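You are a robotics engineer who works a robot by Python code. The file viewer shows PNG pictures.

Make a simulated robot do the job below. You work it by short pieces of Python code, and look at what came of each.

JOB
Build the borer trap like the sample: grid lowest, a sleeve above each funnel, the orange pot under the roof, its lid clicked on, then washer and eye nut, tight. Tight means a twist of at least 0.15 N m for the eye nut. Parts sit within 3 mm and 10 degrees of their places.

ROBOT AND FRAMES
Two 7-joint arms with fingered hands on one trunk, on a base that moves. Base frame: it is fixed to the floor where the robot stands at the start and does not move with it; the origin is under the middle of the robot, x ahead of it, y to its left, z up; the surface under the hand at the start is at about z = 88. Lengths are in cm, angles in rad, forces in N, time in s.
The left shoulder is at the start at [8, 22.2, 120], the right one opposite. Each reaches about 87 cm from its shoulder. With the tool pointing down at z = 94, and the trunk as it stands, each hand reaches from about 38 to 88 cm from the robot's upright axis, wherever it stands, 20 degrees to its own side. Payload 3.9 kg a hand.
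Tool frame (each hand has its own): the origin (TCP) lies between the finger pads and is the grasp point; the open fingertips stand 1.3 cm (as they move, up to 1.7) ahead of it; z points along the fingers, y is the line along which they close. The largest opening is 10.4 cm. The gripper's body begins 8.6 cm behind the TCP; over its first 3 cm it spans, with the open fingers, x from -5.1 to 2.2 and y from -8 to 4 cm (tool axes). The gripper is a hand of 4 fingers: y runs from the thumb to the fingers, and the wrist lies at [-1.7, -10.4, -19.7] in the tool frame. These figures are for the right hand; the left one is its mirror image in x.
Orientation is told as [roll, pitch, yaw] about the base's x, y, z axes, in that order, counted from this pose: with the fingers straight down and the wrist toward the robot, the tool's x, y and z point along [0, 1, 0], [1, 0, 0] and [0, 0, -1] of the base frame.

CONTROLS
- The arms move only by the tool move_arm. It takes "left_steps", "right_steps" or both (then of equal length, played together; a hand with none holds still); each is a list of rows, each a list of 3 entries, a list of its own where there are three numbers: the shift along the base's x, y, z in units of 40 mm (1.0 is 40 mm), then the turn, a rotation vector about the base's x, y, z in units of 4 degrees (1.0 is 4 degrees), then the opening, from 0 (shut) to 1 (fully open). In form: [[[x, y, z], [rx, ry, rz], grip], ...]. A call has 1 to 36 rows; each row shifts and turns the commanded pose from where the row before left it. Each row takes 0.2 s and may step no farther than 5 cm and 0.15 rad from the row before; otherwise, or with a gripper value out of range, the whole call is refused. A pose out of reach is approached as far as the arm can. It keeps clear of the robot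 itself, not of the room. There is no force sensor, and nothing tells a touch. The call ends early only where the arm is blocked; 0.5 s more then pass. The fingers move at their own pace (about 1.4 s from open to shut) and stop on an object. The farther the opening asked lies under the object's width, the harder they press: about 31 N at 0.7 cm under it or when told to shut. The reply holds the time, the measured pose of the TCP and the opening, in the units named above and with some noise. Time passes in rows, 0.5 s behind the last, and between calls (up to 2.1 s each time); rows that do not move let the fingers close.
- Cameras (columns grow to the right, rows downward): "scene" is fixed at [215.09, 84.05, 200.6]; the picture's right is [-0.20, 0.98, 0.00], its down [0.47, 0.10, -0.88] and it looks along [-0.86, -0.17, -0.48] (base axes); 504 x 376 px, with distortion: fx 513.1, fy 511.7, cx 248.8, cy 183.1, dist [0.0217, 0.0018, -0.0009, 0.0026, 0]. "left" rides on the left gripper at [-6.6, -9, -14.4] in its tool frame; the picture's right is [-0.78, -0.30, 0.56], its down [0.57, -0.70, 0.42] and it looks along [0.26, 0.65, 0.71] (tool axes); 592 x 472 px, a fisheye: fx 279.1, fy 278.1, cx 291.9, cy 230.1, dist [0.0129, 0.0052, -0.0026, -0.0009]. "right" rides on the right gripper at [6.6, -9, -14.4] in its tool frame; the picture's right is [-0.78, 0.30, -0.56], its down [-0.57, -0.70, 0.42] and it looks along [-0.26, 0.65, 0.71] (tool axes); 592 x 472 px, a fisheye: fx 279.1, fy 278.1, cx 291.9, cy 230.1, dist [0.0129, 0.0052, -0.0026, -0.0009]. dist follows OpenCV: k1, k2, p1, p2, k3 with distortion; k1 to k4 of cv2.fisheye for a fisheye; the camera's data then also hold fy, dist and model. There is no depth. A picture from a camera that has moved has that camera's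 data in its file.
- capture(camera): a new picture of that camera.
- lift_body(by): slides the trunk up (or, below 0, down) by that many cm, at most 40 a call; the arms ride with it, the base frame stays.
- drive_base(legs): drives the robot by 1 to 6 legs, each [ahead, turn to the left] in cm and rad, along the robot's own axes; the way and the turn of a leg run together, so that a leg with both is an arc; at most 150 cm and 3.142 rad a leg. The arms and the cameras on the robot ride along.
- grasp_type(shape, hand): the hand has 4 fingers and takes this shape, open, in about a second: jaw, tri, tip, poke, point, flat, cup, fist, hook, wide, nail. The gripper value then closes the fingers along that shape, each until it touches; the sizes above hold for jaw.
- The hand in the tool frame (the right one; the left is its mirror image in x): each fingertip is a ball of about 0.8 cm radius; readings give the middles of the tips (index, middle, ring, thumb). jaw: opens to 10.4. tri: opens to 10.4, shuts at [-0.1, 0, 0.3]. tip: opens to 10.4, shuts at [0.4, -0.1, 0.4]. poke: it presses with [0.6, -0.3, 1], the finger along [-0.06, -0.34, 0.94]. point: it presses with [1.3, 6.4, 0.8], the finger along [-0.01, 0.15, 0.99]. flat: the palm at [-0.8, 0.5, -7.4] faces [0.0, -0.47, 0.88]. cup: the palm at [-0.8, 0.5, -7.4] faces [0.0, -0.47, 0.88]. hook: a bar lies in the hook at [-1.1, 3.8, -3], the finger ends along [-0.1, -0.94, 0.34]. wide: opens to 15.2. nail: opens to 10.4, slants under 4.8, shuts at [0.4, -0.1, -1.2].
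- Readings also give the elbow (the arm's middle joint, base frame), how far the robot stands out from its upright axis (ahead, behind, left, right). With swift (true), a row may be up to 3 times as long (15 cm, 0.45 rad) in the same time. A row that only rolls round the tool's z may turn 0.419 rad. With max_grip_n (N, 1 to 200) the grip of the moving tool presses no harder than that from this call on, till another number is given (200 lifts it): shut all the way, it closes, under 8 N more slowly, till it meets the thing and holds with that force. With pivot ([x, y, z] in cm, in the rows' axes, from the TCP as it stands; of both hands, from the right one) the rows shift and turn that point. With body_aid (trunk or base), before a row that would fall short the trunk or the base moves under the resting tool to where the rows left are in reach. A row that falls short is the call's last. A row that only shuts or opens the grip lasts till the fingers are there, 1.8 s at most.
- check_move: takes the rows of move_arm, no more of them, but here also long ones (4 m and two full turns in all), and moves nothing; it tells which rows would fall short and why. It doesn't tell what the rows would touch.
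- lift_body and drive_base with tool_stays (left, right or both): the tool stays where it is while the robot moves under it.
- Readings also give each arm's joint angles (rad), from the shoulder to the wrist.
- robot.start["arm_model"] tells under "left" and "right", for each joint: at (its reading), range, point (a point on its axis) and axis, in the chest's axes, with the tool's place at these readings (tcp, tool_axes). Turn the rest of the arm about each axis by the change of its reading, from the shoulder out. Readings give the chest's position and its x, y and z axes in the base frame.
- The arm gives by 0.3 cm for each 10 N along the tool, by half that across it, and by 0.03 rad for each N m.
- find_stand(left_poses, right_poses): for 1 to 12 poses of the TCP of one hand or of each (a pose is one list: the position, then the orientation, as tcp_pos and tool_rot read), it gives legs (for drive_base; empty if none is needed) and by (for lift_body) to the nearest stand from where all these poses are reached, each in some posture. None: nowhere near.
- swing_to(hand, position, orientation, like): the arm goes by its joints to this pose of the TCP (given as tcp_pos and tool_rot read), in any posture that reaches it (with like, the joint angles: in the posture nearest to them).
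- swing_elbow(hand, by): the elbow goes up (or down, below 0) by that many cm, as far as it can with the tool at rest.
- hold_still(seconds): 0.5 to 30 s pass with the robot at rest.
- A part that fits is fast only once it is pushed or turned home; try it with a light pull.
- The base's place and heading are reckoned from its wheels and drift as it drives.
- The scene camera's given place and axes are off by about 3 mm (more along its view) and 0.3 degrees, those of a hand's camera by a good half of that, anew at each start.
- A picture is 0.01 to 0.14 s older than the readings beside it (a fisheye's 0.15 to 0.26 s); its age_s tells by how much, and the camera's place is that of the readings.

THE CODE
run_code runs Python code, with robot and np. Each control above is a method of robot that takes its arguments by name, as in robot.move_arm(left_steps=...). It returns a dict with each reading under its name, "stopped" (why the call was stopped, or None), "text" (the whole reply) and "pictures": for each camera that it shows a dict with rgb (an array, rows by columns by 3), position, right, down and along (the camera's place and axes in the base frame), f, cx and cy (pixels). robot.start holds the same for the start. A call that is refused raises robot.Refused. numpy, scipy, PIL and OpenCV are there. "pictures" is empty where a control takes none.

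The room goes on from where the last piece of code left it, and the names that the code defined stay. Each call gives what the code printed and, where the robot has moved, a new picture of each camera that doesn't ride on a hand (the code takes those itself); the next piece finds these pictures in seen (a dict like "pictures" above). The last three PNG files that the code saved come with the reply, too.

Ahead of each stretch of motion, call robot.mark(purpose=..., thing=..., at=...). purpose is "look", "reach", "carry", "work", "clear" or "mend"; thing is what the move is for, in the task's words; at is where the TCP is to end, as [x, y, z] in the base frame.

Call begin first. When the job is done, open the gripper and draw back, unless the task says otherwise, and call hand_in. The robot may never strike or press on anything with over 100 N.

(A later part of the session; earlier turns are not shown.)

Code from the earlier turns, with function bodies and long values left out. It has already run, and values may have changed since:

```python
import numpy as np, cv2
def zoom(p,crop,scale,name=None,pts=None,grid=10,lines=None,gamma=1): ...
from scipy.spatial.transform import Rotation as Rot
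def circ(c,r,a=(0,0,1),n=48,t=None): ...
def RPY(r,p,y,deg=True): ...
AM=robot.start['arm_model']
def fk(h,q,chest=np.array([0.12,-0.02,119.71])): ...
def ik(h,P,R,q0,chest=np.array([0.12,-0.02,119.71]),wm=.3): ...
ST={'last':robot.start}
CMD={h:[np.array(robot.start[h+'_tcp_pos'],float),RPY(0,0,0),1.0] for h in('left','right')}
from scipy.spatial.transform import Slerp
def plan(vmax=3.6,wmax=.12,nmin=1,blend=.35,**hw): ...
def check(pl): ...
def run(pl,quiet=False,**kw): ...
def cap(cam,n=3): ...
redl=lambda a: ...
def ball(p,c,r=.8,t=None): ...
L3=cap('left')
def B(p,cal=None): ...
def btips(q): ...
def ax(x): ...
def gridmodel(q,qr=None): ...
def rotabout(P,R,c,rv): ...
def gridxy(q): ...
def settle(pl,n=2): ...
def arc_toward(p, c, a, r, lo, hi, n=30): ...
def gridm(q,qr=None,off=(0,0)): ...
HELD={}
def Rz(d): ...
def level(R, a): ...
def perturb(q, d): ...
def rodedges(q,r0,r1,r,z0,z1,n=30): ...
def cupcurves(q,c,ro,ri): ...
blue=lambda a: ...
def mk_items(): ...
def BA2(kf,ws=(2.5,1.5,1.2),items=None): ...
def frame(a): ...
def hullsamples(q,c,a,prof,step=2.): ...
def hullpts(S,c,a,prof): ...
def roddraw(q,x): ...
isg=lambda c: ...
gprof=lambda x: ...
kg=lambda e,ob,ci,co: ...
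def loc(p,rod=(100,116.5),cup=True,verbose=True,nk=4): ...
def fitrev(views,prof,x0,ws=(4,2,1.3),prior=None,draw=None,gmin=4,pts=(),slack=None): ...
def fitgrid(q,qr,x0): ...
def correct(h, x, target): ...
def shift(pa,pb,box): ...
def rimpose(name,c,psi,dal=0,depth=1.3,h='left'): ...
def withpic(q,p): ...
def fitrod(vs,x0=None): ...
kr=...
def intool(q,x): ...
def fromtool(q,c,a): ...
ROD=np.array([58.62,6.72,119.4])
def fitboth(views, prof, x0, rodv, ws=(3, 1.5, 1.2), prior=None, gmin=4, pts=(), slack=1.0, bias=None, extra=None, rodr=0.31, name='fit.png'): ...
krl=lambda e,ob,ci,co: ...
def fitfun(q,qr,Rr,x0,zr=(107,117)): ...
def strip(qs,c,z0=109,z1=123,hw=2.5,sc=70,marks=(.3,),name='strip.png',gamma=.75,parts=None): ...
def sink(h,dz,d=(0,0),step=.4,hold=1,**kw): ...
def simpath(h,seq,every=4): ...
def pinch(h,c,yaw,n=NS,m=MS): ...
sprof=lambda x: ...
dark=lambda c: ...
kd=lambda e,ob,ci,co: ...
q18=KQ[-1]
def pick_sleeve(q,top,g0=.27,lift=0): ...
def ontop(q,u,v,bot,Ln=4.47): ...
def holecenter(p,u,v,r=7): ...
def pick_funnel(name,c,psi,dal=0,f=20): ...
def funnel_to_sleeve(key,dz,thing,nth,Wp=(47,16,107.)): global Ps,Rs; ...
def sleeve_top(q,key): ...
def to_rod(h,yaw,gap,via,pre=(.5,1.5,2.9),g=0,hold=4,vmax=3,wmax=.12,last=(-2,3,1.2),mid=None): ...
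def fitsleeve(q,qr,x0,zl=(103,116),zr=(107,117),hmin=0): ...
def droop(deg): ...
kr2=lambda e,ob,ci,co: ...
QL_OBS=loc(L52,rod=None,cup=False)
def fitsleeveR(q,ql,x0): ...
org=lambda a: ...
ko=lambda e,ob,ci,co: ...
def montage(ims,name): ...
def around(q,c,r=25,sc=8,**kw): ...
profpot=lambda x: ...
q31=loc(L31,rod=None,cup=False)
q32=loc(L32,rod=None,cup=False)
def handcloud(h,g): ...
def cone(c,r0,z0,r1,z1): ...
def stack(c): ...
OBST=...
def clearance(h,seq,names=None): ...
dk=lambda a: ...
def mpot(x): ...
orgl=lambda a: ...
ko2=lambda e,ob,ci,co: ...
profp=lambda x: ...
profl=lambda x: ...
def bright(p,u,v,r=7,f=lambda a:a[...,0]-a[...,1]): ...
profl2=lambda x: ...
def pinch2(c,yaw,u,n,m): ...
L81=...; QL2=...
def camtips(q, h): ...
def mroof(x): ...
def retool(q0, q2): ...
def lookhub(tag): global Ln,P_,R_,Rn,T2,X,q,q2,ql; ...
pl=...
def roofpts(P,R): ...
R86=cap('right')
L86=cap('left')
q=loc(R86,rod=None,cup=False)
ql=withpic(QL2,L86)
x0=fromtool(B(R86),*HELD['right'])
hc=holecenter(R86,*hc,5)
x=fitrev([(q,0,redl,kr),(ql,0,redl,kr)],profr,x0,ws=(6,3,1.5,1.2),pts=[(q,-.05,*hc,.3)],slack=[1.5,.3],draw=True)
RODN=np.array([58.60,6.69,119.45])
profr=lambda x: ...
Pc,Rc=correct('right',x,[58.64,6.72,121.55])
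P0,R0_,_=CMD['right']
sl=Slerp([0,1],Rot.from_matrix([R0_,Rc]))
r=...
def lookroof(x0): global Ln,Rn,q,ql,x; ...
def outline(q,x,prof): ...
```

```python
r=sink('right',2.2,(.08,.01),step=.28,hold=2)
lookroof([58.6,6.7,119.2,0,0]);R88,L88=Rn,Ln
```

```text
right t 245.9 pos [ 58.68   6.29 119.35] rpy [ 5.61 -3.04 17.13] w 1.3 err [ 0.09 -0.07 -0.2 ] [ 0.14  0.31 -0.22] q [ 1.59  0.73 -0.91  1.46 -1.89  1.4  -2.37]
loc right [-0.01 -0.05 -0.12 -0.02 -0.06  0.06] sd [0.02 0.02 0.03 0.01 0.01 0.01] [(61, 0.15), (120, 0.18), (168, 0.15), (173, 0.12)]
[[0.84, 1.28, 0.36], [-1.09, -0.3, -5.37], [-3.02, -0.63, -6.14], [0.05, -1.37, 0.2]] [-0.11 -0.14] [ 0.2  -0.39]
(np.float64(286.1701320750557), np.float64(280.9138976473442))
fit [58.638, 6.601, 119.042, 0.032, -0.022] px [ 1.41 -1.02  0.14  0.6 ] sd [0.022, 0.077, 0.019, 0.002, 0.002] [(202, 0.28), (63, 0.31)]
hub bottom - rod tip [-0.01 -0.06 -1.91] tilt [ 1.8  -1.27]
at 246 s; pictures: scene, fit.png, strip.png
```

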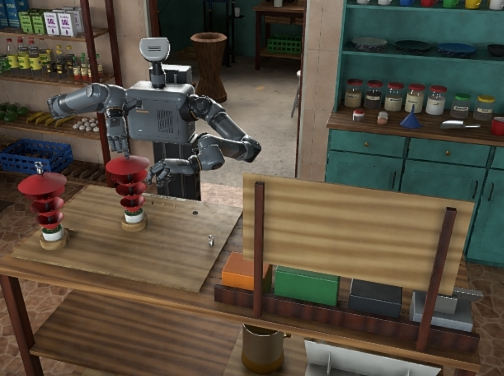

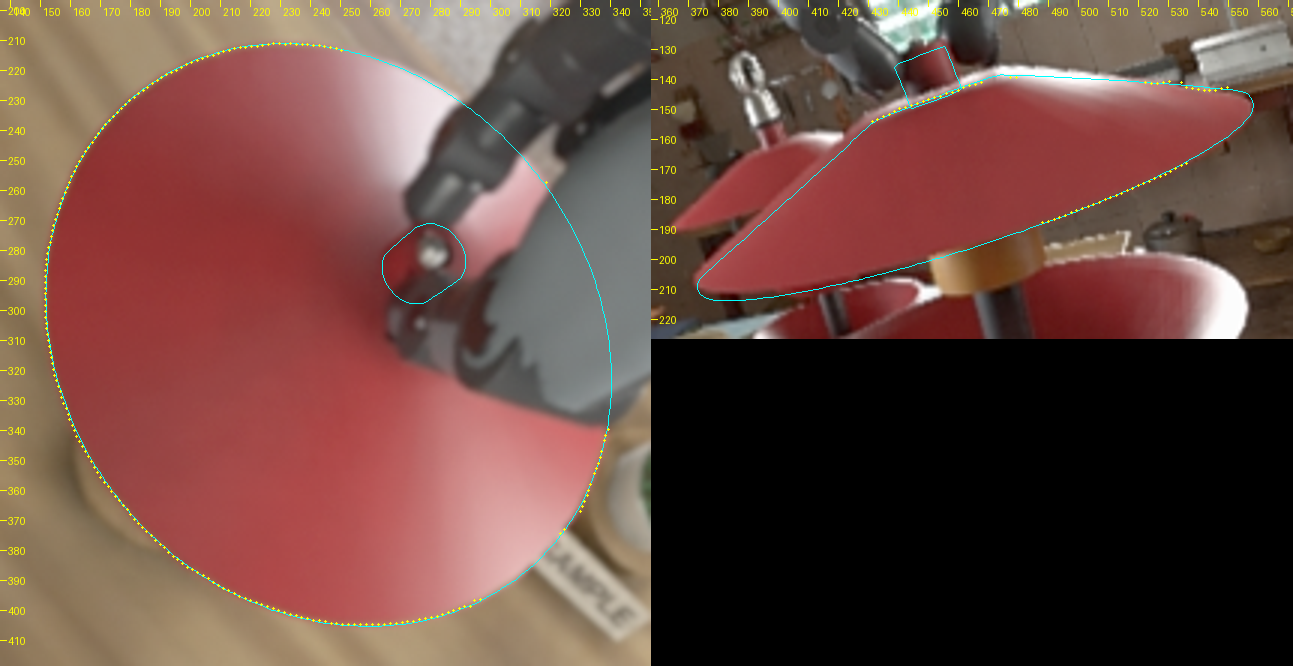

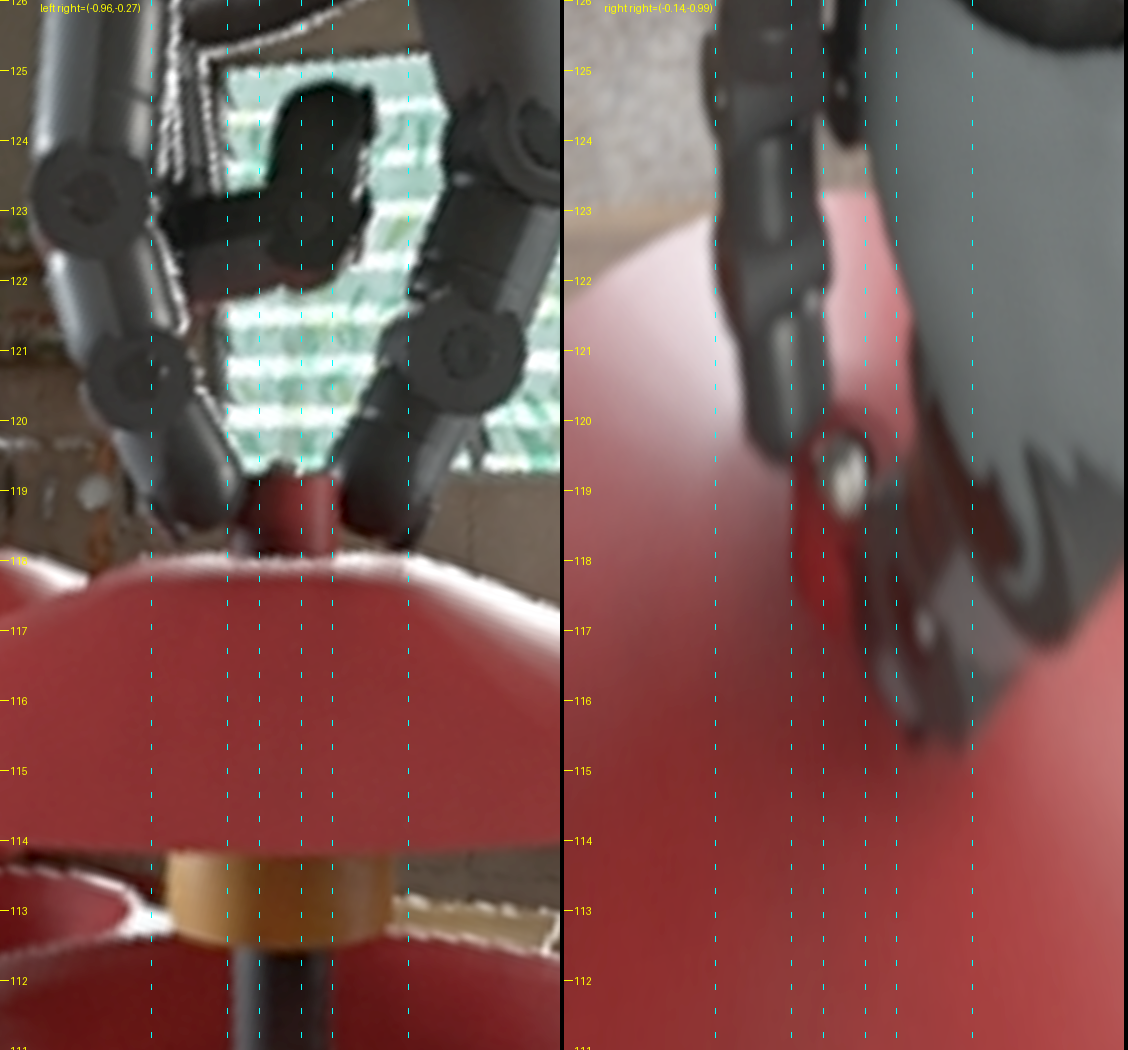

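```python
r=sink('right',1.3,step=.45,hold=2)
R89=cap('right');L89=cap('left');ql=withpic(QL2,L89)
strip([ql],RODN,110,124,5,marks=(.3,.75,1.83))
WSH=np.array([45.80,27.42,89.1]);qn=np.array(r['left_joint angles'])
print(np.array(AM['left']['range']).T)
for yaw in(0,-15,-30,-45,-60):print(yaw,ik('left',WSH+[0,0,0],RPY(0,0,yaw),np.array([1.,1.2,-.8,2,1.4,-1.2,.4]),wm=.1))
for y0,ys in((-45,range(-30,100,15)),(-45,range(-60,-180,-15))):
    qq=np.array([1.24,0.99,-0.7,1.9,1.45,-1.39,0.34])
    for yaw in ys:
        qq,e,mg=ik('left',ROD+[0,0,.5],RPY(0,0,yaw),qq,wm=.15);pts=fk('left',qq)[2];print(yaw,qq,round(e,2),round(mg,2),pts[3].round(0),pts[5].round(0))
```

```text
right t 247.3 pos [ 58.44   6.22 118.29] rpy [ 5.61 -3.04 17.13] w 1.33 err [-0.15 -0.14  0.04] [ 0.14  0.31 -0.22] q [ 1.57  0.73 -0.92  1.48 -1.9   1.39 -2.35]
[[-1.15 -0.4  -2.57  0.03 -2.86 -2.01 -3.  ]
 [ 2.97  2.57  2.57  2.51  2.86  2.01  3.  ]]
0 (array([-0.16,  1.19, -0.31,  2.41,  0.47, -1.14,  0.95]), np.float64(0.00045171199322555), np.float64(0.10260424943543756))
-15 (array([ 0.26,  1.76, -0.84,  2.4 ,  0.56, -0.6 ,  1.12]), np.float64(0.0006552525483578401), np.float64(0.1114105594002388))
-30 (array([ 0.42,  1.8 , -0.97,  2.37,  0.86, -0.43,  0.67]), np.float64(0.0005343294610407878), np.float64(0.13970611696263902))
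-45 (array([ 0.56,  1.79, -1.01,  2.33,  1.43, -0.43, -0.01]), np.float64(0.00030855441220353725), np.float64(0.1868610113017959))
-60 (array([ 0.5 ,  1.72, -0.84,  2.22,  1.85, -0.6 , -0.58]), np.float64(0.0004061962606477789), np.float64(0.2961473125741447))
-30 [ 1.33  0.98 -0.73  1.92  1.34 -1.49  0.64] 0.0 0.52 [ 33.  39. 123.] [ 50.  13. 140.]
-15 [ 1.42  1.01 -0.85  1.95  1.26 -1.54  0.95] 0.0 0.47 [ 33.  39. 125.] [ 49.  11. 140.]
0 [ 1.58  1.04 -1.05  1.96  1.27 -1.57  1.25] 0.0 0.43 [ 32.  38. 129.] [ 48.   8. 140.]
15 [ 1.81  1.03 -1.3   1.94  1.34 -1.6   1.54] 0.0 0.41 [ 32.  36. 133.] [ 48.   6. 140.]
30 [ 2.05  0.98 -1.56  1.87  1.49 -1.6   1.79] 0.0 0.4 [ 31.  33. 138.] [ 49.   3. 140.]
45 [ 2.26  0.86 -1.8   1.77  1.69 -1.6   2.  ] 0.0 0.41 [ 29.  29. 142.] [ 50.   0. 140.]
60 [ 2.41  0.7  -2.    1.63  1.92 -1.59  2.14] 0.0 0.41 [ 28.  24. 145.] [ 52.  -2. 140.]
75 [ 2.46  0.55 -2.12  1.47  2.13 -1.65  2.26] 0.0 0.35 [ 28.  19. 145.] [ 54.  -3. 140.]
90 [ 2.44  0.43 -2.18  1.28  2.28 -1.77  2.39] 0.0 0.24 [ 28.  16. 144.] [ 57.  -4. 140.]
-60 [ 1.3   0.93 -0.63  1.75  1.62 -1.46  0.03] 0.0 0.54 [ 33.  38. 122.] [ 55.  17. 140.]
-75 [ 1.33  0.89 -0.62  1.63  1.77 -1.52 -0.27] 0.0 0.49 [ 34.  37. 122.] [ 58.  17. 140.]
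-90 [ 1.43  0.88 -0.71  1.48  1.95 -1.57 -0.57] 0.0 0.44 [ 35.  36. 124.] [ 60.  17. 140.]
-105 [ 1.57  0.86 -0.89  1.3   2.16 -1.63 -0.88] 0.0 0.37 [ 35.  34. 127.] [ 63.  16. 140.]
-120 [ 1.74  0.8  -1.13  1.1   2.37 -1.73 -1.21] 0.0 0.27 [ 35.  31. 131.] [ 65.  15. 140.]
-135 [ 1.82  0.68 -1.23  0.9   2.44 -1.9  -1.48] 0.0 0.1 [ 36.  27. 132.] [ 67.  13. 140.]
-150 [ 2.06  0.5  -1.83  0.65  2.86 -2.01 -1.93] 0.42 0.0 [ 35.  20. 136.] [ 68.  11. 139.]
-165 [ 2.12  0.51 -1.92  0.77  2.86 -2.01 -2.17] 2.36 0.0 [ 34.  20. 137.] [ 67.   8. 139.]
at 247 s; pictures: scene, strip.png
```

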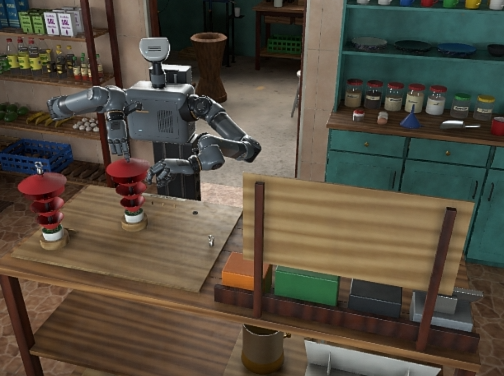

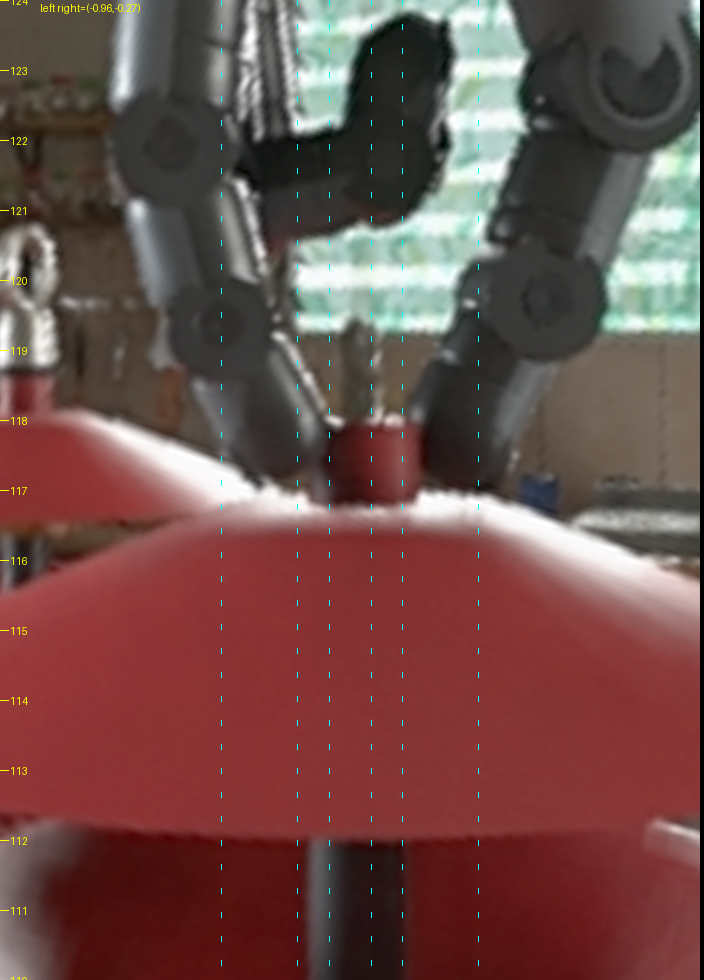

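```python
P,R,g=CMD['right']
robot.mark(purpose='clear',thing='roof',at=[58,-10,114])
r=run({'right':[(P+[0,0,-.05],R,.2),(P+[0,0,.05],R,.32),(P+[0,0,.1],R,.32)]})
L90=cap('left');ql=withpic(QL2,L90);strip([ql],RODN,110,124,5,marks=(.3,.75,1.83))
Rw=RPY(0,0,-55)
robot.mark(purpose='reach',thing='washer',at=[45.8,27.4,89.1])
r=robot.grasp_type(shape='nail',hand='left');CMD['left'][2]=1;ST['last']=r;print(r['left_fingertips'],r['left_gripper_width'])
OBST['roof']=np.concatenate([cone(ROD,8,114.1,1.9,116.6),cone(ROD,1.9,116.6,.75,116.6),cone(ROD,.75,116.6,.75,117.8)])
P,R,g=CMD['right'];Pw=WSH+[0,0,0]-Rw@np.array([-.4,-.1,0])
pl=settle(plan(vmax=3.2,blend=.45,right=[(P+[0,0,3.2],R,.32),(P+[.5,-7,3.5],R,.3),(np.array([58,-10,114.]),RPY(15,-25,10),.3)],left=[([56,29,106],Rz(-48)@RPY(-8,-16,0),.5),(Pw+[0,0,8],Rw,.32),(Pw+[0,0,2.2],Rw,.32)]),3)
clearance('right',pl['right'],['sample','stack','roof','rod']);clearance('left',pl['left'],['stack','roof']);simpath('left',pl['left']);r=check(pl)
```

```text
right t 249.3 pos [ 58.53   6.29 118.18] rpy [ 5.61 -3.04 17.13] w 3.47 err [-0.06 -0.07 -0.17] [ 0.14  0.31 -0.22] q [ 1.57  0.73 -0.92  1.48 -1.9   1.39 -2.36]
[[-1.22, 5.77, 0.31], [1.04, -0.32, -4.17], [3.02, -0.64, -5.38], [0.01, -5.83, 0.18]] 9.27
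right 16 {'sample': (np.float64(7.6), 12), 'stack': (np.float64(7.2), 9), 'rod': (np.float64(1.6), 0), 'roof': (np.float64(1.0), 0)}
left 16 {'stack': (np.float64(7.1), 2), 'roof': (np.float64(5.4), 1)}
0 [ 0.57  1.02 -0.14  1.71  1.92 -0.84 -0.4 ] 0.0 0.8 elb [ 23.  45. 109.] wr [ 56.  39. 120.]
4 [ 0.37  1.27 -0.07  1.86  1.93 -1.04 -0.41] 0.0 0.65 elb [ 17.  49. 113.] wr [ 50.  43. 122.]
8 [ 0.03  1.43  0.03  2.16  1.78 -1.02 -0.38] 0.0 0.35 elb [ 11.  51. 116.] wr [ 44.  39. 118.]
12 [-0.05  1.4  -0.13  2.23  1.55 -0.93 -0.39] 0.0 0.28 elb [  9.  51. 114.] wr [ 42.  37. 111.]
15 [-0.06  1.39 -0.12  2.23  1.55 -0.93 -0.39] 0.0 0.28 elb [  9.  51. 114.] wr [ 42.  37. 111.]
rows 16 every row is in reach
left fingertips at the last pose, as now bent (base frame): [[48.5, 22.1, 90.7], [46.8, 28.5, 95.6], [48.2, 29.9, 96.5], [42.7, 32.5, 91.0]]
right fingertips at the last pose, as now bent (base frame): [[59.9, -8.7, 114.8], [56.2, -12.7, 117.6], [56.2, -14.7, 117.7], [55.8, -10.4, 112.7]]
at 251 s; pictures: scene, strip.png
```

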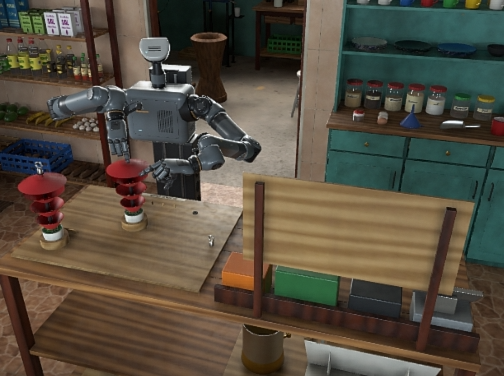

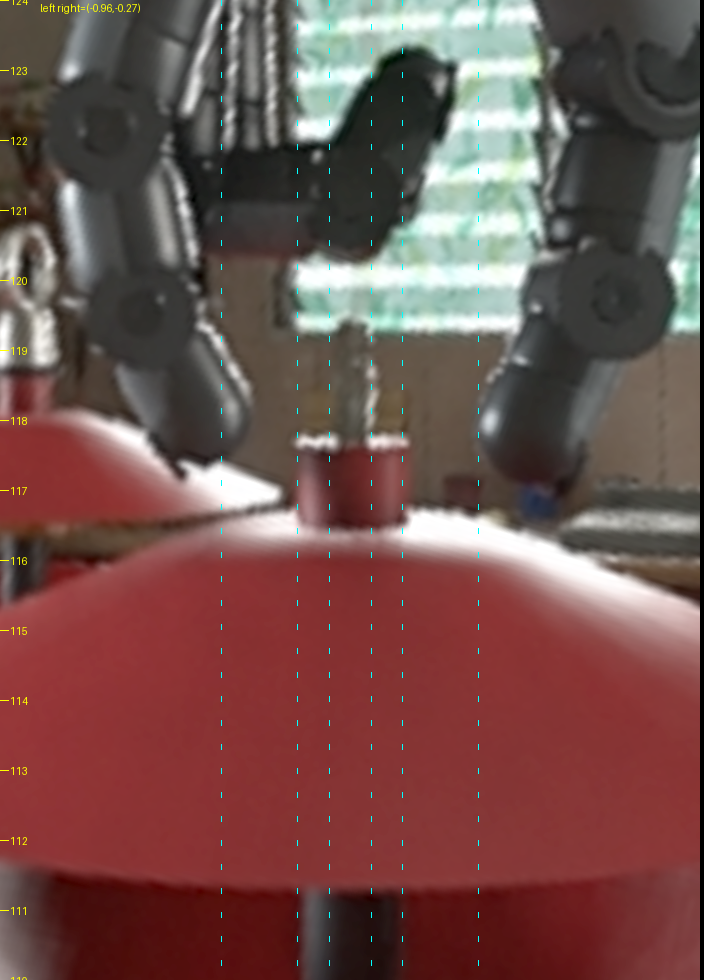

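```python
r=run(pl)
L91=cap('left');R91=cap('right');q=B(L91);T=btips(q);print(r['left_fingertips'],T[[0,3]],T[[0,3]].mean(0))
QR3=loc(R91,rod=None,cup=False)
zoom(q,(230,200,380,370),6,'a.png',lines=[circ(WSH,1.1),circ(WSH+[0,0,.35],1.1),circ(WSH+[0,0,.35],.45)]+[ball(q,t) for t in T[[0,3]]],gamma=.7)
strip([QR3],RODN,110,124,5,marks=(.3,.75,1.83))
```

```text
right t 256.4 pos [ 57.88  -9.99 114.01] rpy [ 14.84 -25.1   10.08] w 3.37 err [-0.12  0.01  0.01] [-0.13 -0.12  0.02] q [ 1.    1.39 -0.67  2.05 -2.04  0.84 -2.2 ]
left t 256.4 pos [46.15 27.33 91.17] rpy [  0.17  -0.17 -55.06] w 3.34 err [-0.04 -0.24 -0.13] [-0.04 -0.24 -0.06] q [-0.04  1.46 -0.16  2.24  1.58 -0.87 -0.38]
[[-0.87, 2.37, -1.19], [1.13, -0.43, -4.59], [3.02, -0.64, -5.38], [-0.09, -2.5, -1.31]] [[46.76 24.95 92.38]
 [44.61 29.39 92.48]] [45.69 27.17 92.43]
loc right [ 0.03  0.01 -0.03  0.07  0.07  0.01] sd [0.06 0.07 0.07 0.03 0.02 0.02] [(33, 0.11), (13, 0.31), (23, 0.22), (31, 0.13)]
at 256 s; pictures: scene, a.png, strip.png
```

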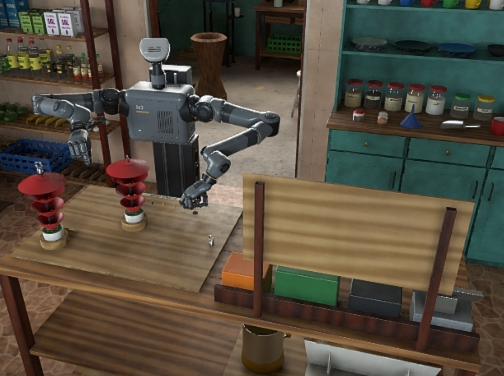

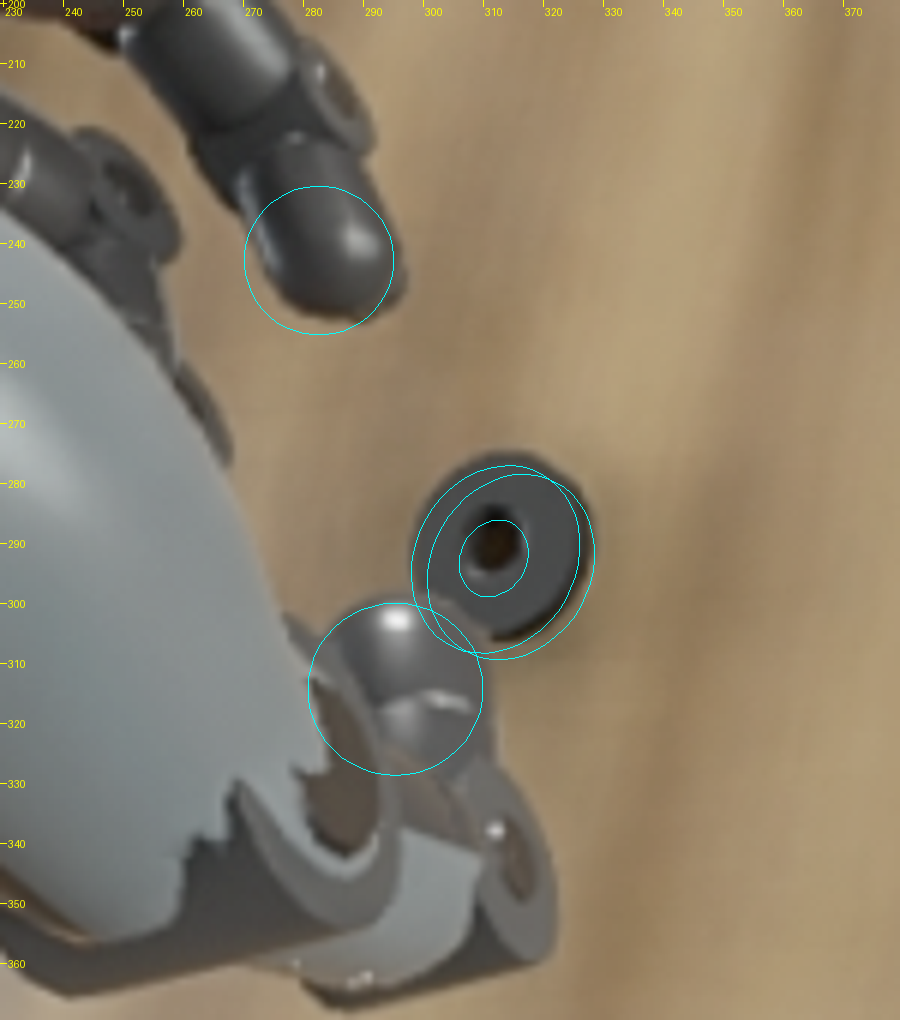

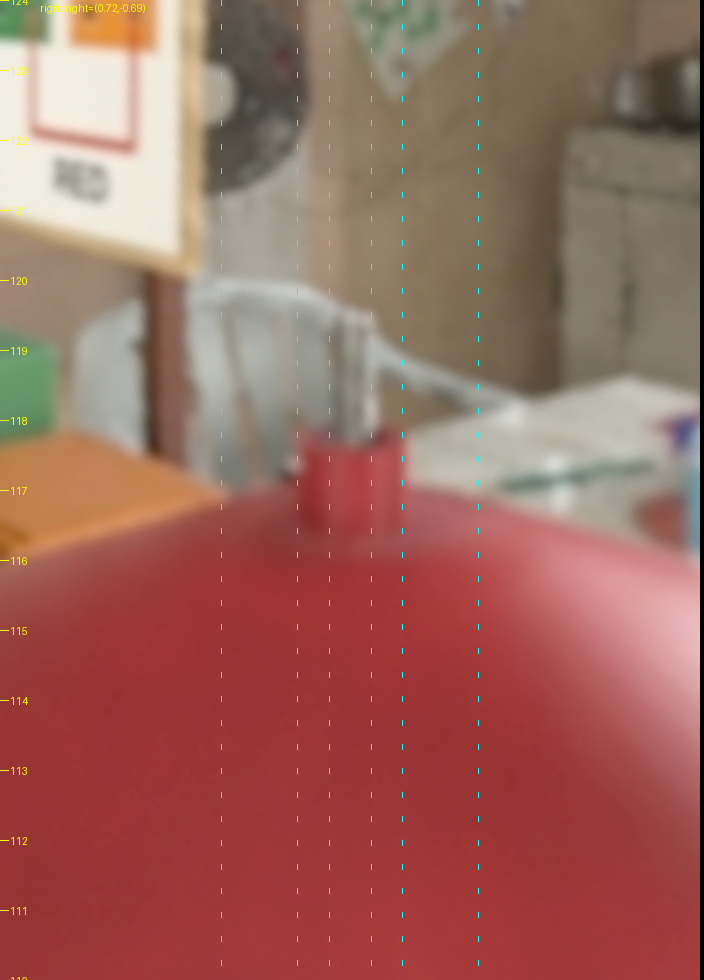

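```python
profw=lambda x:[[(1.1,0),(1.1,.35)]]
xw=fitrev([(q,0,dk,lambda e,ob,ci,co:(ci[:,0]-ci[:,2]<12)&(co[:,0]-co[:,2]>20))],profw,[45.85,27.3,89.1,0,0],ws=(3,1.5,1.2),prior=lambda x:np.r_[(x[2]-89.1)/.02,x[3:5]/.002],draw=True,slack=[.1])
m=T[[0,3]].mean(0);dv=np.r_[xw[:2],89.85]-m;print(dv)
P0,R,g=CMD['left']
r=run({'left':[(P0+np.r_[dv[:2]*min(1,s*1.8)*.8,dv[2]*s],R,.32) for s in(.22,.5,.75,.9,1,1,1)]})
L92=cap('left');q=B(L92);T=btips(q);print(r['left_fingertips'],T[[0,3]],T[[0,3]].mean(0))
kw=lambda e,ob,ci,co:(ci[:,0]-ci[:,2]<12)&(co[:,0]-co[:,2]>20)
xw2=fitrev([(q,0,dk,kw)],profw,xw,ws=(4,2,1.2),prior=lambda x:np.r_[(x[2]-89.1)/.02,x[3:5]/.002],slack=[.1])
zoom(q,(240,210,340,350),7,'a.png',lines=[circ(xw2[:3],1.1),circ(xw2[:3]+[0,0,.35],1.1),circ(xw2[:3]+[0,0,.35],.45)]+[ball(q,t) for t in T[[0,3]]],gamma=.6)
```

```text
fit [45.852, 27.241, 89.101, -0.0, -0.0] px [-0. -0.] sd [0.016, 0.012, 0.019, 0.002, 0.002] [(41, 0.08)]
[ 0.16  0.07 -2.58]
left t 258.1 pos [46.2  27.47 88.78] rpy [  0.29  -0.29 -55.06] w 3.34 err [-0.12 -0.15  0.06] [-0.07 -0.4  -0.06] q [-0.02  1.41 -0.24  2.2   1.53 -0.85 -0.41]
[[-0.92, 2.26, -1.14], [1.13, -0.43, -4.59], [3.02, -0.64, -5.38], [-0.09, -2.5, -1.31]] [[46.78 25.12 89.94]
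 [44.73 29.5  90.08]] [45.76 27.31 90.01]
fit [45.854, 27.245, 89.108, -0.0, 0.0] px [-0.01 -0.01] sd [0.017, 0.012, 0.019, 0.002, 0.002] [(43, 0.12)]
at 258 s; pictures: scene, fit.png, a.png
```

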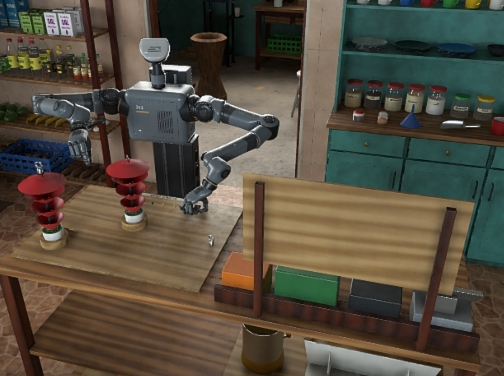

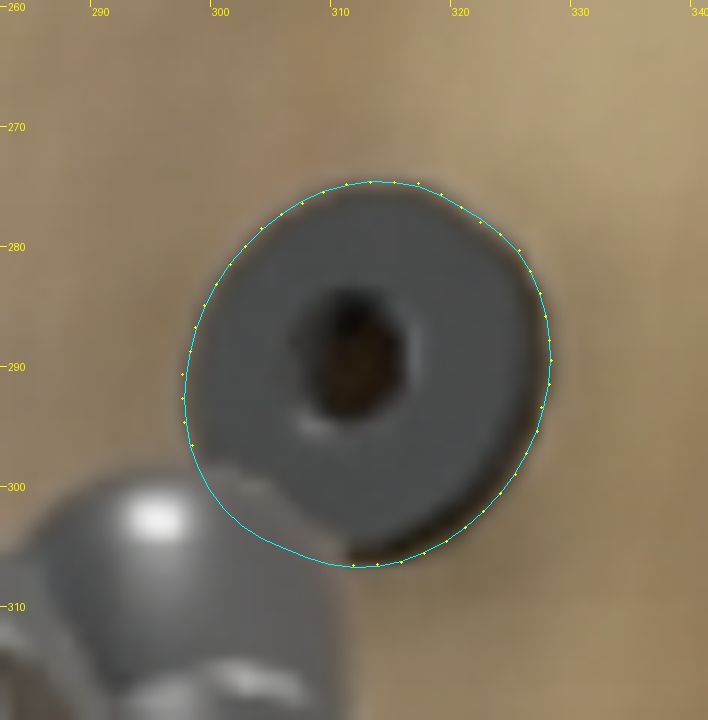

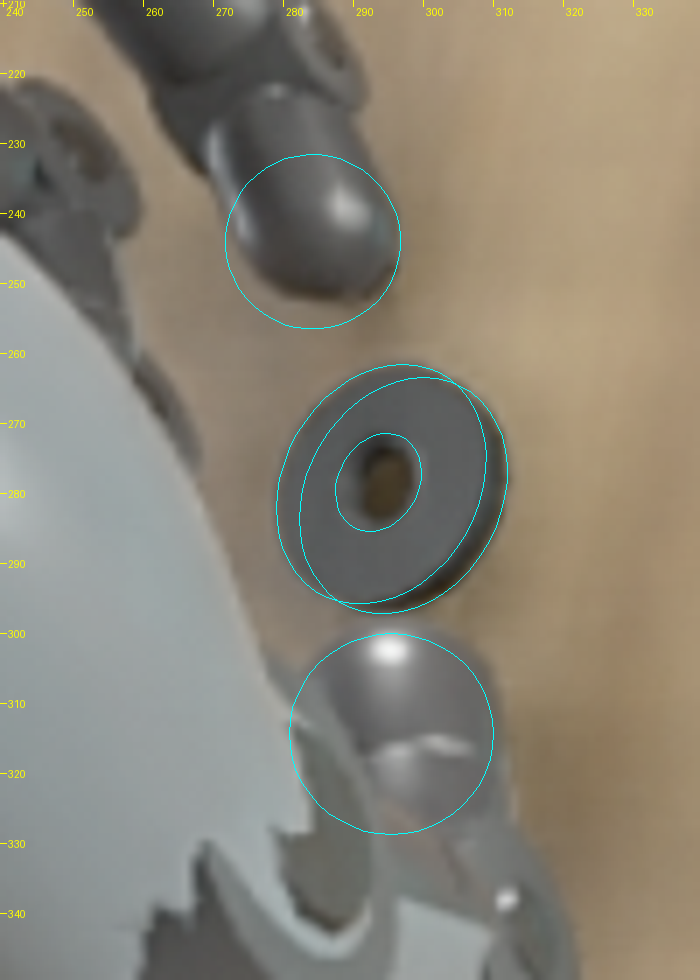

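```python
P,R,g=CMD['left'];P=P+[.04,0,-.08]
r=run({'left':[(P,R,0)]*5},max_grip_n=5);print(r['left_fingertips'])
L93=cap('left');q93=B(L93)
robot.mark(purpose='carry',thing='washer',at=[58.9,6.9,117.5])
r=run({'left':[(P+[0,0,z],R,0) for z in(.8,1.6,2.4,3.2,3.2,3.2)]});print(r['left_fingertips'])
L94=cap('left');q=B(L94)
montage([zoom(k,(250,220,340,340),8,lines=[ball(k,t) for t in btips(k)[[0,3]]],gamma=.6) for k in(q93,q)],'a.png')
```

```text
left t 259.6 pos [46.24 27.45 88.73] rpy [  0.29  -0.29 -55.06] w 1.81 err [-0.12 -0.17  0.09] [-0.07 -0.4  -0.06] q [-0.02  1.41 -0.24  2.2   1.52 -0.85 -0.4 ]
[[-0.76, 1.48, -1.23], [1.04, -0.31, -4.89], [3.0, -0.7, -5.68], [-0.13, -1.86, -1.39]]
left t 261.0 pos [46.35 27.76 91.69] rpy [ -0.11   0.06 -55.12] w 1.53 err [-0.01  0.14 -0.15] [-0.02  0.13 -0.12] q [-0.02  1.46 -0.15  2.22  1.61 -0.89 -0.39]
[[-0.77, 1.33, -1.19], [1.06, -0.22, -5.61], [3.03, -0.47, -6.3], [-0.03, -1.9, -1.32]]
at 261 s; pictures: scene, a.png
```

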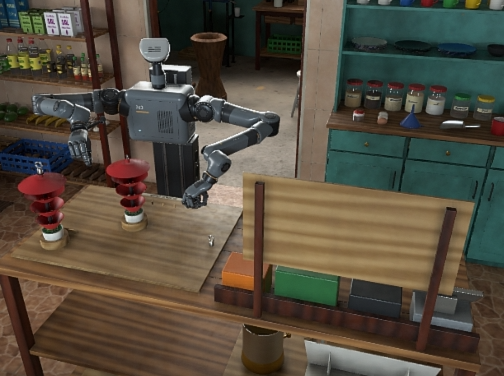

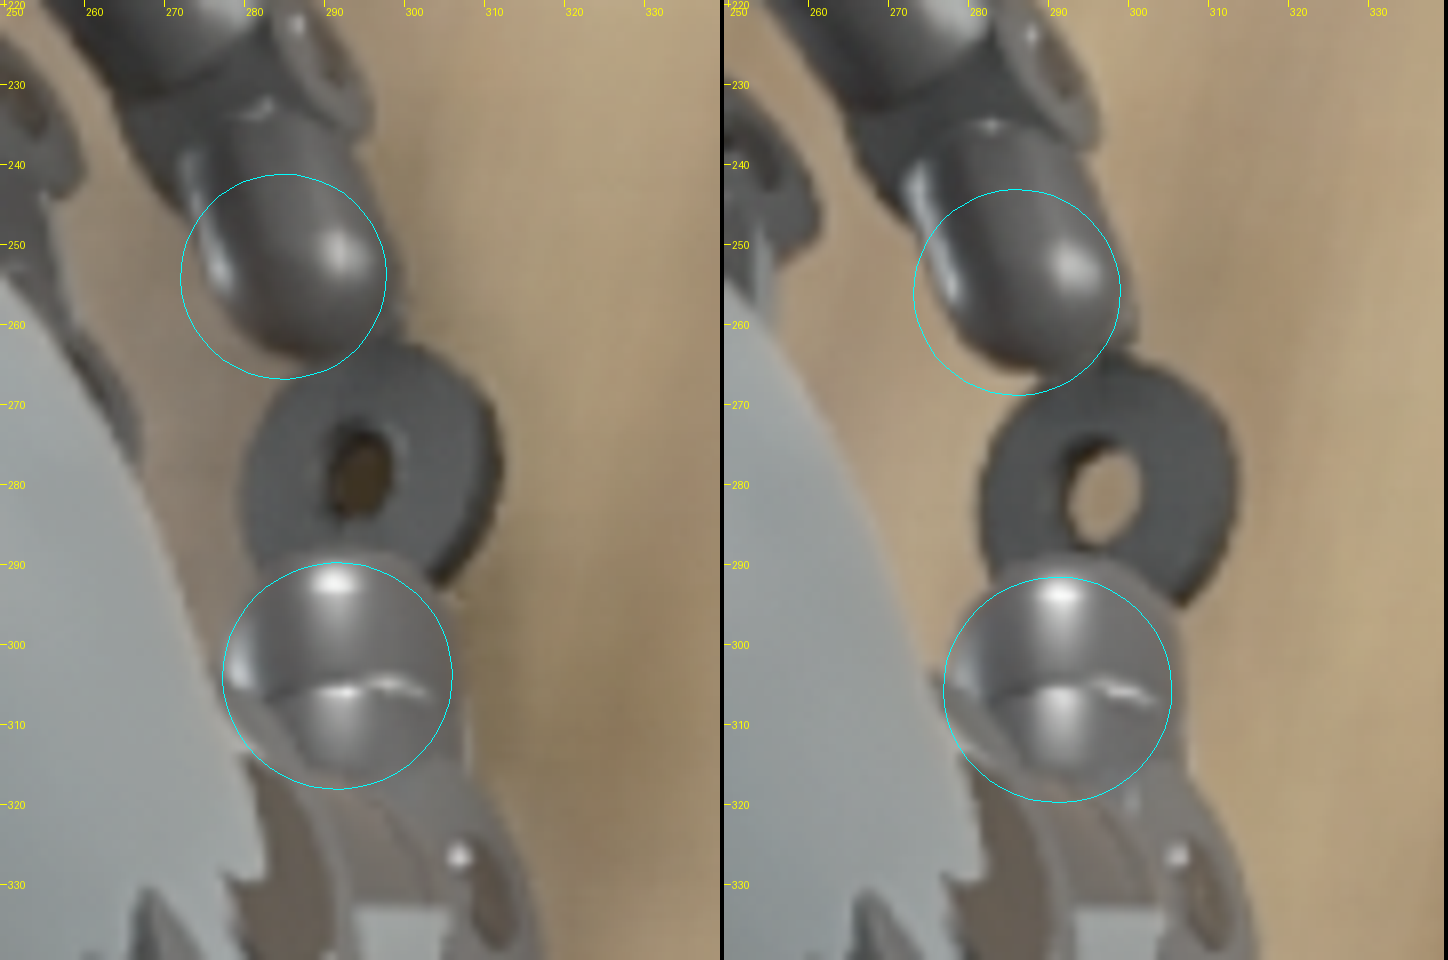

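```python
HELD['left']=intool(q93,np.r_[xw2[:3],0,0]);print(HELD['left'])
c,a=HELD['left'];P0,R0_,_=CMD['left']
Rt=RPY(0,0,-45);Pt=RODN+[0,0,1.45]-Rt@c;print(Pt)
Rm=Slerp([0,1],Rot.from_matrix([R0_,Rt]))
pl=settle(plan(vmax=3.0,blend=.5,left=[([48.5,24.5,108],Rm(.3).as_matrix(),0),([53,17,120.5],Rm(.8).as_matrix(),0),(Pt+[-1,2.2,1.2],Rt,0),(Pt,Rt,0)]),4)
clearance('left',[(P,R,.2) for P,R,g in pl['left']],['stack','roof','rod']);simpath('left',pl['left'])
r=check(pl)
if 'every row' in r['text']:
    r=run(pl)
    R95=cap('right');L95=cap('left');q=loc(L95,rod=None,cup=False);qr=withpic(QR3,R95);x0=fromtool(B(L95),*HELD['left']);print(x0,r['left_fingertips'],shift(R91,R95,(150,380,330,450)))
    strip([q,qr],RODN,114,125,3,marks=(.3,.75,1.1))
    zoom(q,(250,220,360,340),8,'a.png',gamma=.7)
```

```text
(array([-0.49, -0.06, -0.37]), array([ 0.01,  0.01, -1.  ]))
[ 58.99   6.99 120.53]
left 21 {'stack': (np.float64(6.6), 7), 'rod': (np.float64(0.9), 15), 'roof': (np.float64(1.7), 16)}
0 [-0.03  1.46 -0.13  2.24  1.61 -0.9  -0.37] 0.0 0.28 elb [ 10.  51. 116.] wr [ 42.  37. 112.]
4 [ 0.15  1.55 -0.02  2.26  1.76 -1.05 -0.21] 0.0 0.25 elb [ 12.  51. 120.] wr [ 43.  35. 123.]
8 [ 0.66  1.43 -0.2   2.18  1.76 -1.31  0.04] 0.0 0.33 elb [ 19.  49. 120.] wr [ 45.  30. 133.]
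12 [ 1.12  1.16 -0.45  1.99  1.61 -1.5   0.25] 0.0 0.5 elb [ 28.  44. 121.] wr [ 49.  23. 141.]
16 [ 1.29  0.93 -0.63  1.83  1.46 -1.49  0.32] 0.0 0.52 elb [ 33.  38. 122.] wr [ 53.  16. 140.]
20 [ 1.29  0.93 -0.63  1.83  1.46 -1.49  0.32] 0.0 0.52 elb [ 33.  38. 122.] wr [ 53.  16. 140.]
rows 21 every row is in reach
left fingertips at the last pose, as now bent (base frame): [[59.3, 5.5, 121.5], [59.6, 7.9, 125.9], [60.7, 9.5, 126.6], [57.6, 8.3, 121.6]]
left t 265.3 pos [ 59.1    7.25 120.31] rpy [  0.23   0.   -44.98] w 1.46 err [ 0.11  0.26 -0.22] [ 0.16 -0.16  0.02] q [ 1.3   0.95 -0.65  1.83  1.46 -1.46  0.32]
loc left [-0.05 -0.02 -0.   -0.06  0.03  0.04] sd [0.02 0.02 0.02 0.01 0.01 0.01] [(51, 0.3), (139, 0.09), (67, 0.34), (78, 0.19), (31, 0.24)]
[ 58.64   6.92 120.71   0.    -0.  ] [[-0.78, 1.26, -1.17], [1.06, -0.22, -5.61], [3.03, -0.47, -6.3], [-0.16, -1.84, -1.26]] [-0.31 -0.5 ]
at 265 s; pictures: scene, strip.png, a.png
```

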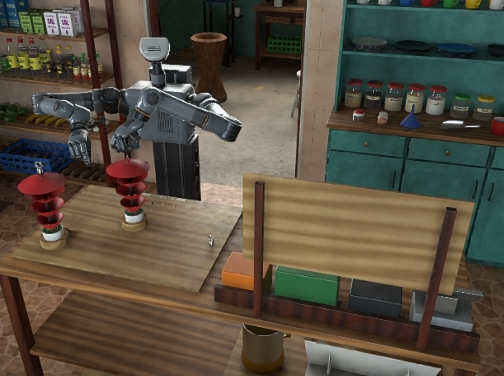

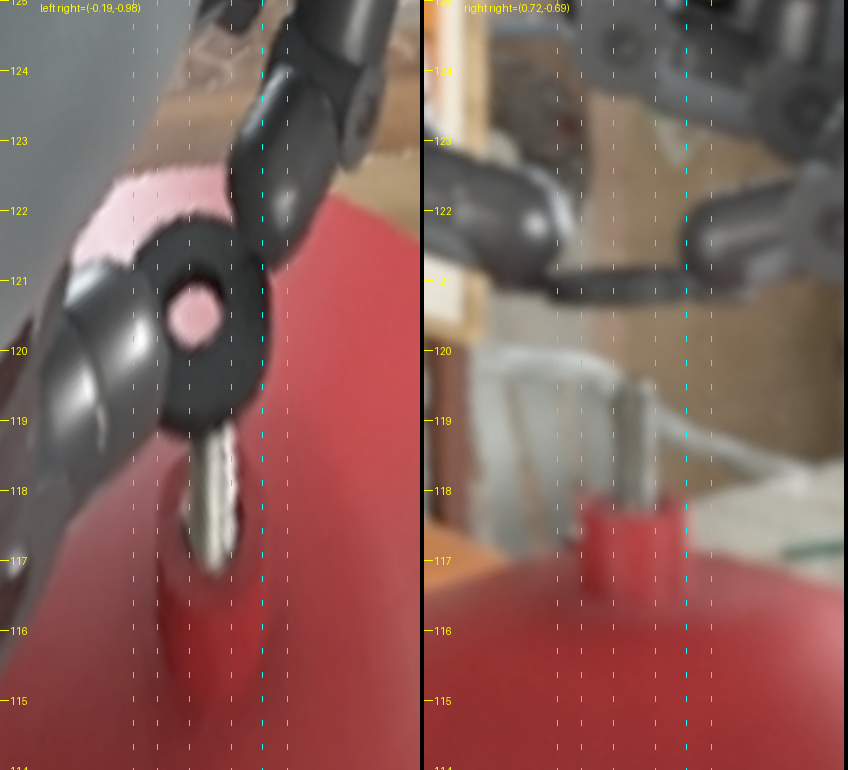

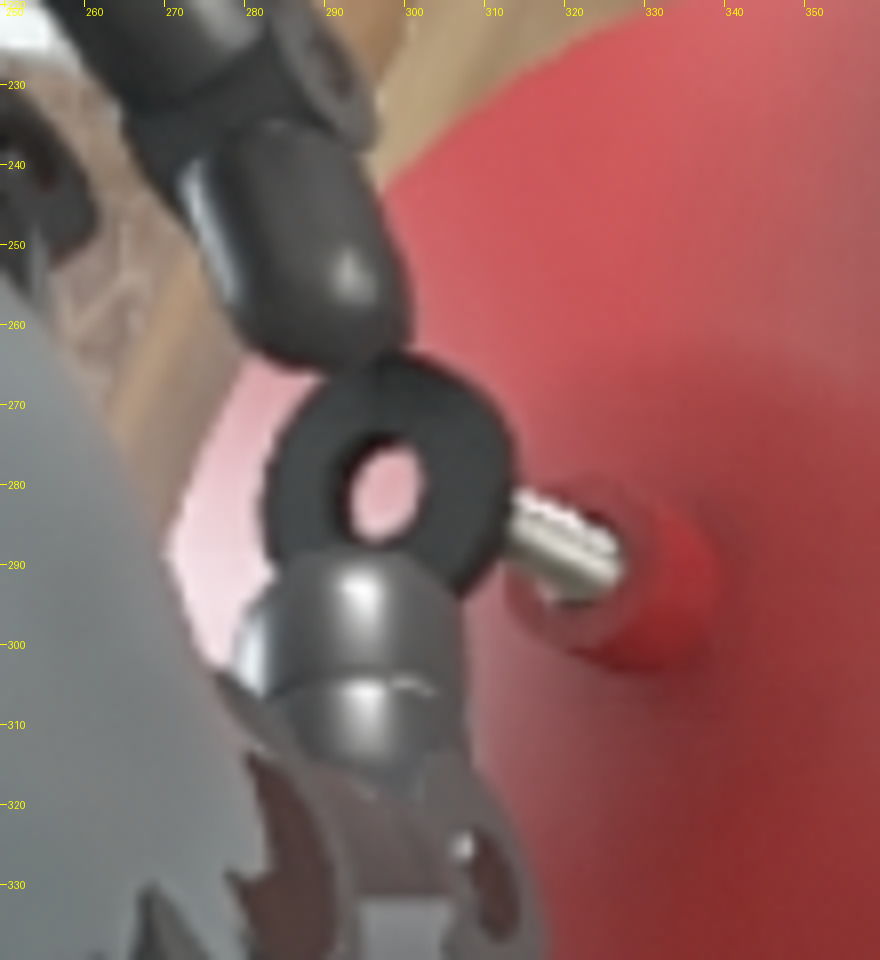

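```python
r=sink('left',.8,(-.05,-.2),step=.4,hold=3)
def lookw():
    global q,qr,Rn,Ln
    Rn=cap('right');Ln=cap('left');q=loc(Ln,rod=None,cup=False);qr=withpic(QR3,Rn);print(ST['last']['left_fingertips'],shift(R91,Rn,(150,380,330,450)))
    strip([q,qr],RODN,115,123,2.5,sc=110,marks=(.3,.75,1.1))
lookw();R96,L96=Rn,Ln
```

```text
left t 266.4 pos [ 59.05   6.92 119.61] rpy [  0.23   0.   -44.98] w 1.46 err [ 0.11  0.13 -0.12] [ 0.16 -0.16  0.02] q [ 1.28  0.95 -0.66  1.85  1.45 -1.45  0.33]
loc left [ 0.    0.03 -0.02 -0.02  0.05  0.08] sd [0.02 0.02 0.02 0.01 0.01 0.01] [(54, 0.25), (130, 0.08), (49, 0.34), (71, 0.14), (22, 0.29)]
[[-0.78, 1.26, -1.17], [1.06, -0.22, -5.61], [3.03, -0.47, -6.3], [-0.16, -1.84, -1.26]] [-0.32 -0.5 ]
at 266 s; pictures: scene, strip.png
```

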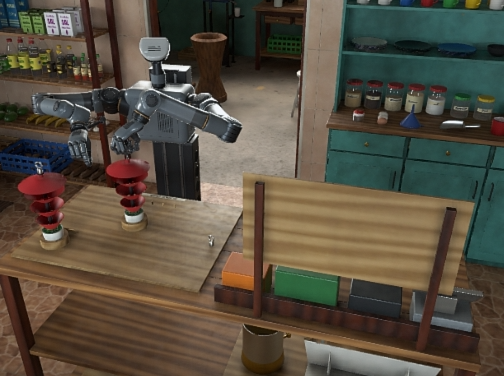

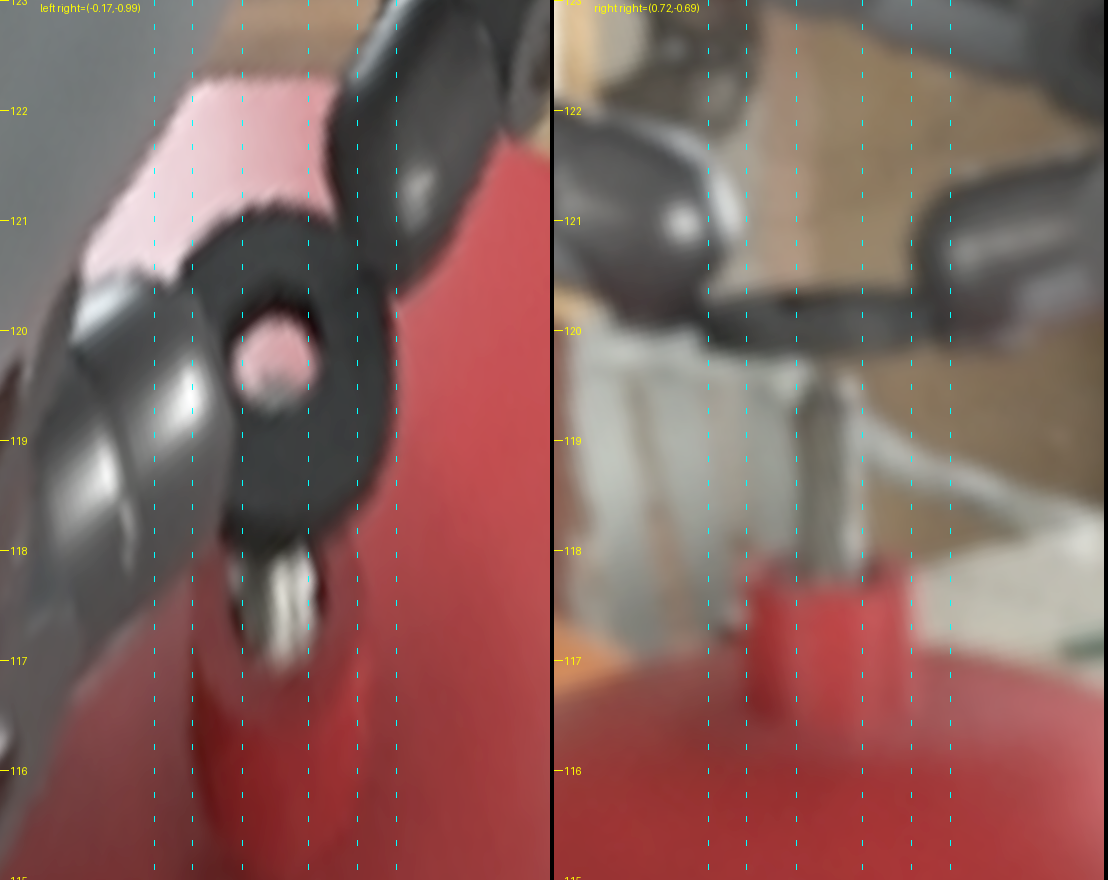

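```python
r=sink('left',1.8,(.03,-.02),step=.3,hold=2)
lookw();R97,L97=Rn,Ln
# meanwhile: the nut's place and the plane of its ring, from earlier pictures
NUT=np.array([65.3,38.6,89.1]);qL3=B(L3)
strip([q31,q32,q18,QL_OBS],NUT,88,95.5,2.3,sc=90,marks=(.85,1.45),name='b.png')
```

```text
left t 268.1 pos [ 59.06   6.77 117.7 ] rpy [  0.23   0.   -44.98] w 1.47 err [ 0.09 -0.   -0.23] [ 0.16 -0.16  0.02] q [ 1.24  0.96 -0.67  1.87  1.42 -1.42  0.33]
loc left [-0.02  0.08 -0.02 -0.07  0.04 -0.01] sd [0.02 0.02 0.02 0.02 0.01 0.01] [(52, 0.27), (116, 0.07), (49, 0.3), (73, 0.14), (36, 0.3)]
[[-0.78, 1.26, -1.17], [1.06, -0.22, -5.61], [3.03, -0.47, -6.3], [-0.01, -1.81, -1.38]] [-0.3  -0.49]
at 268 s; pictures: scene, strip.png, b.png
```

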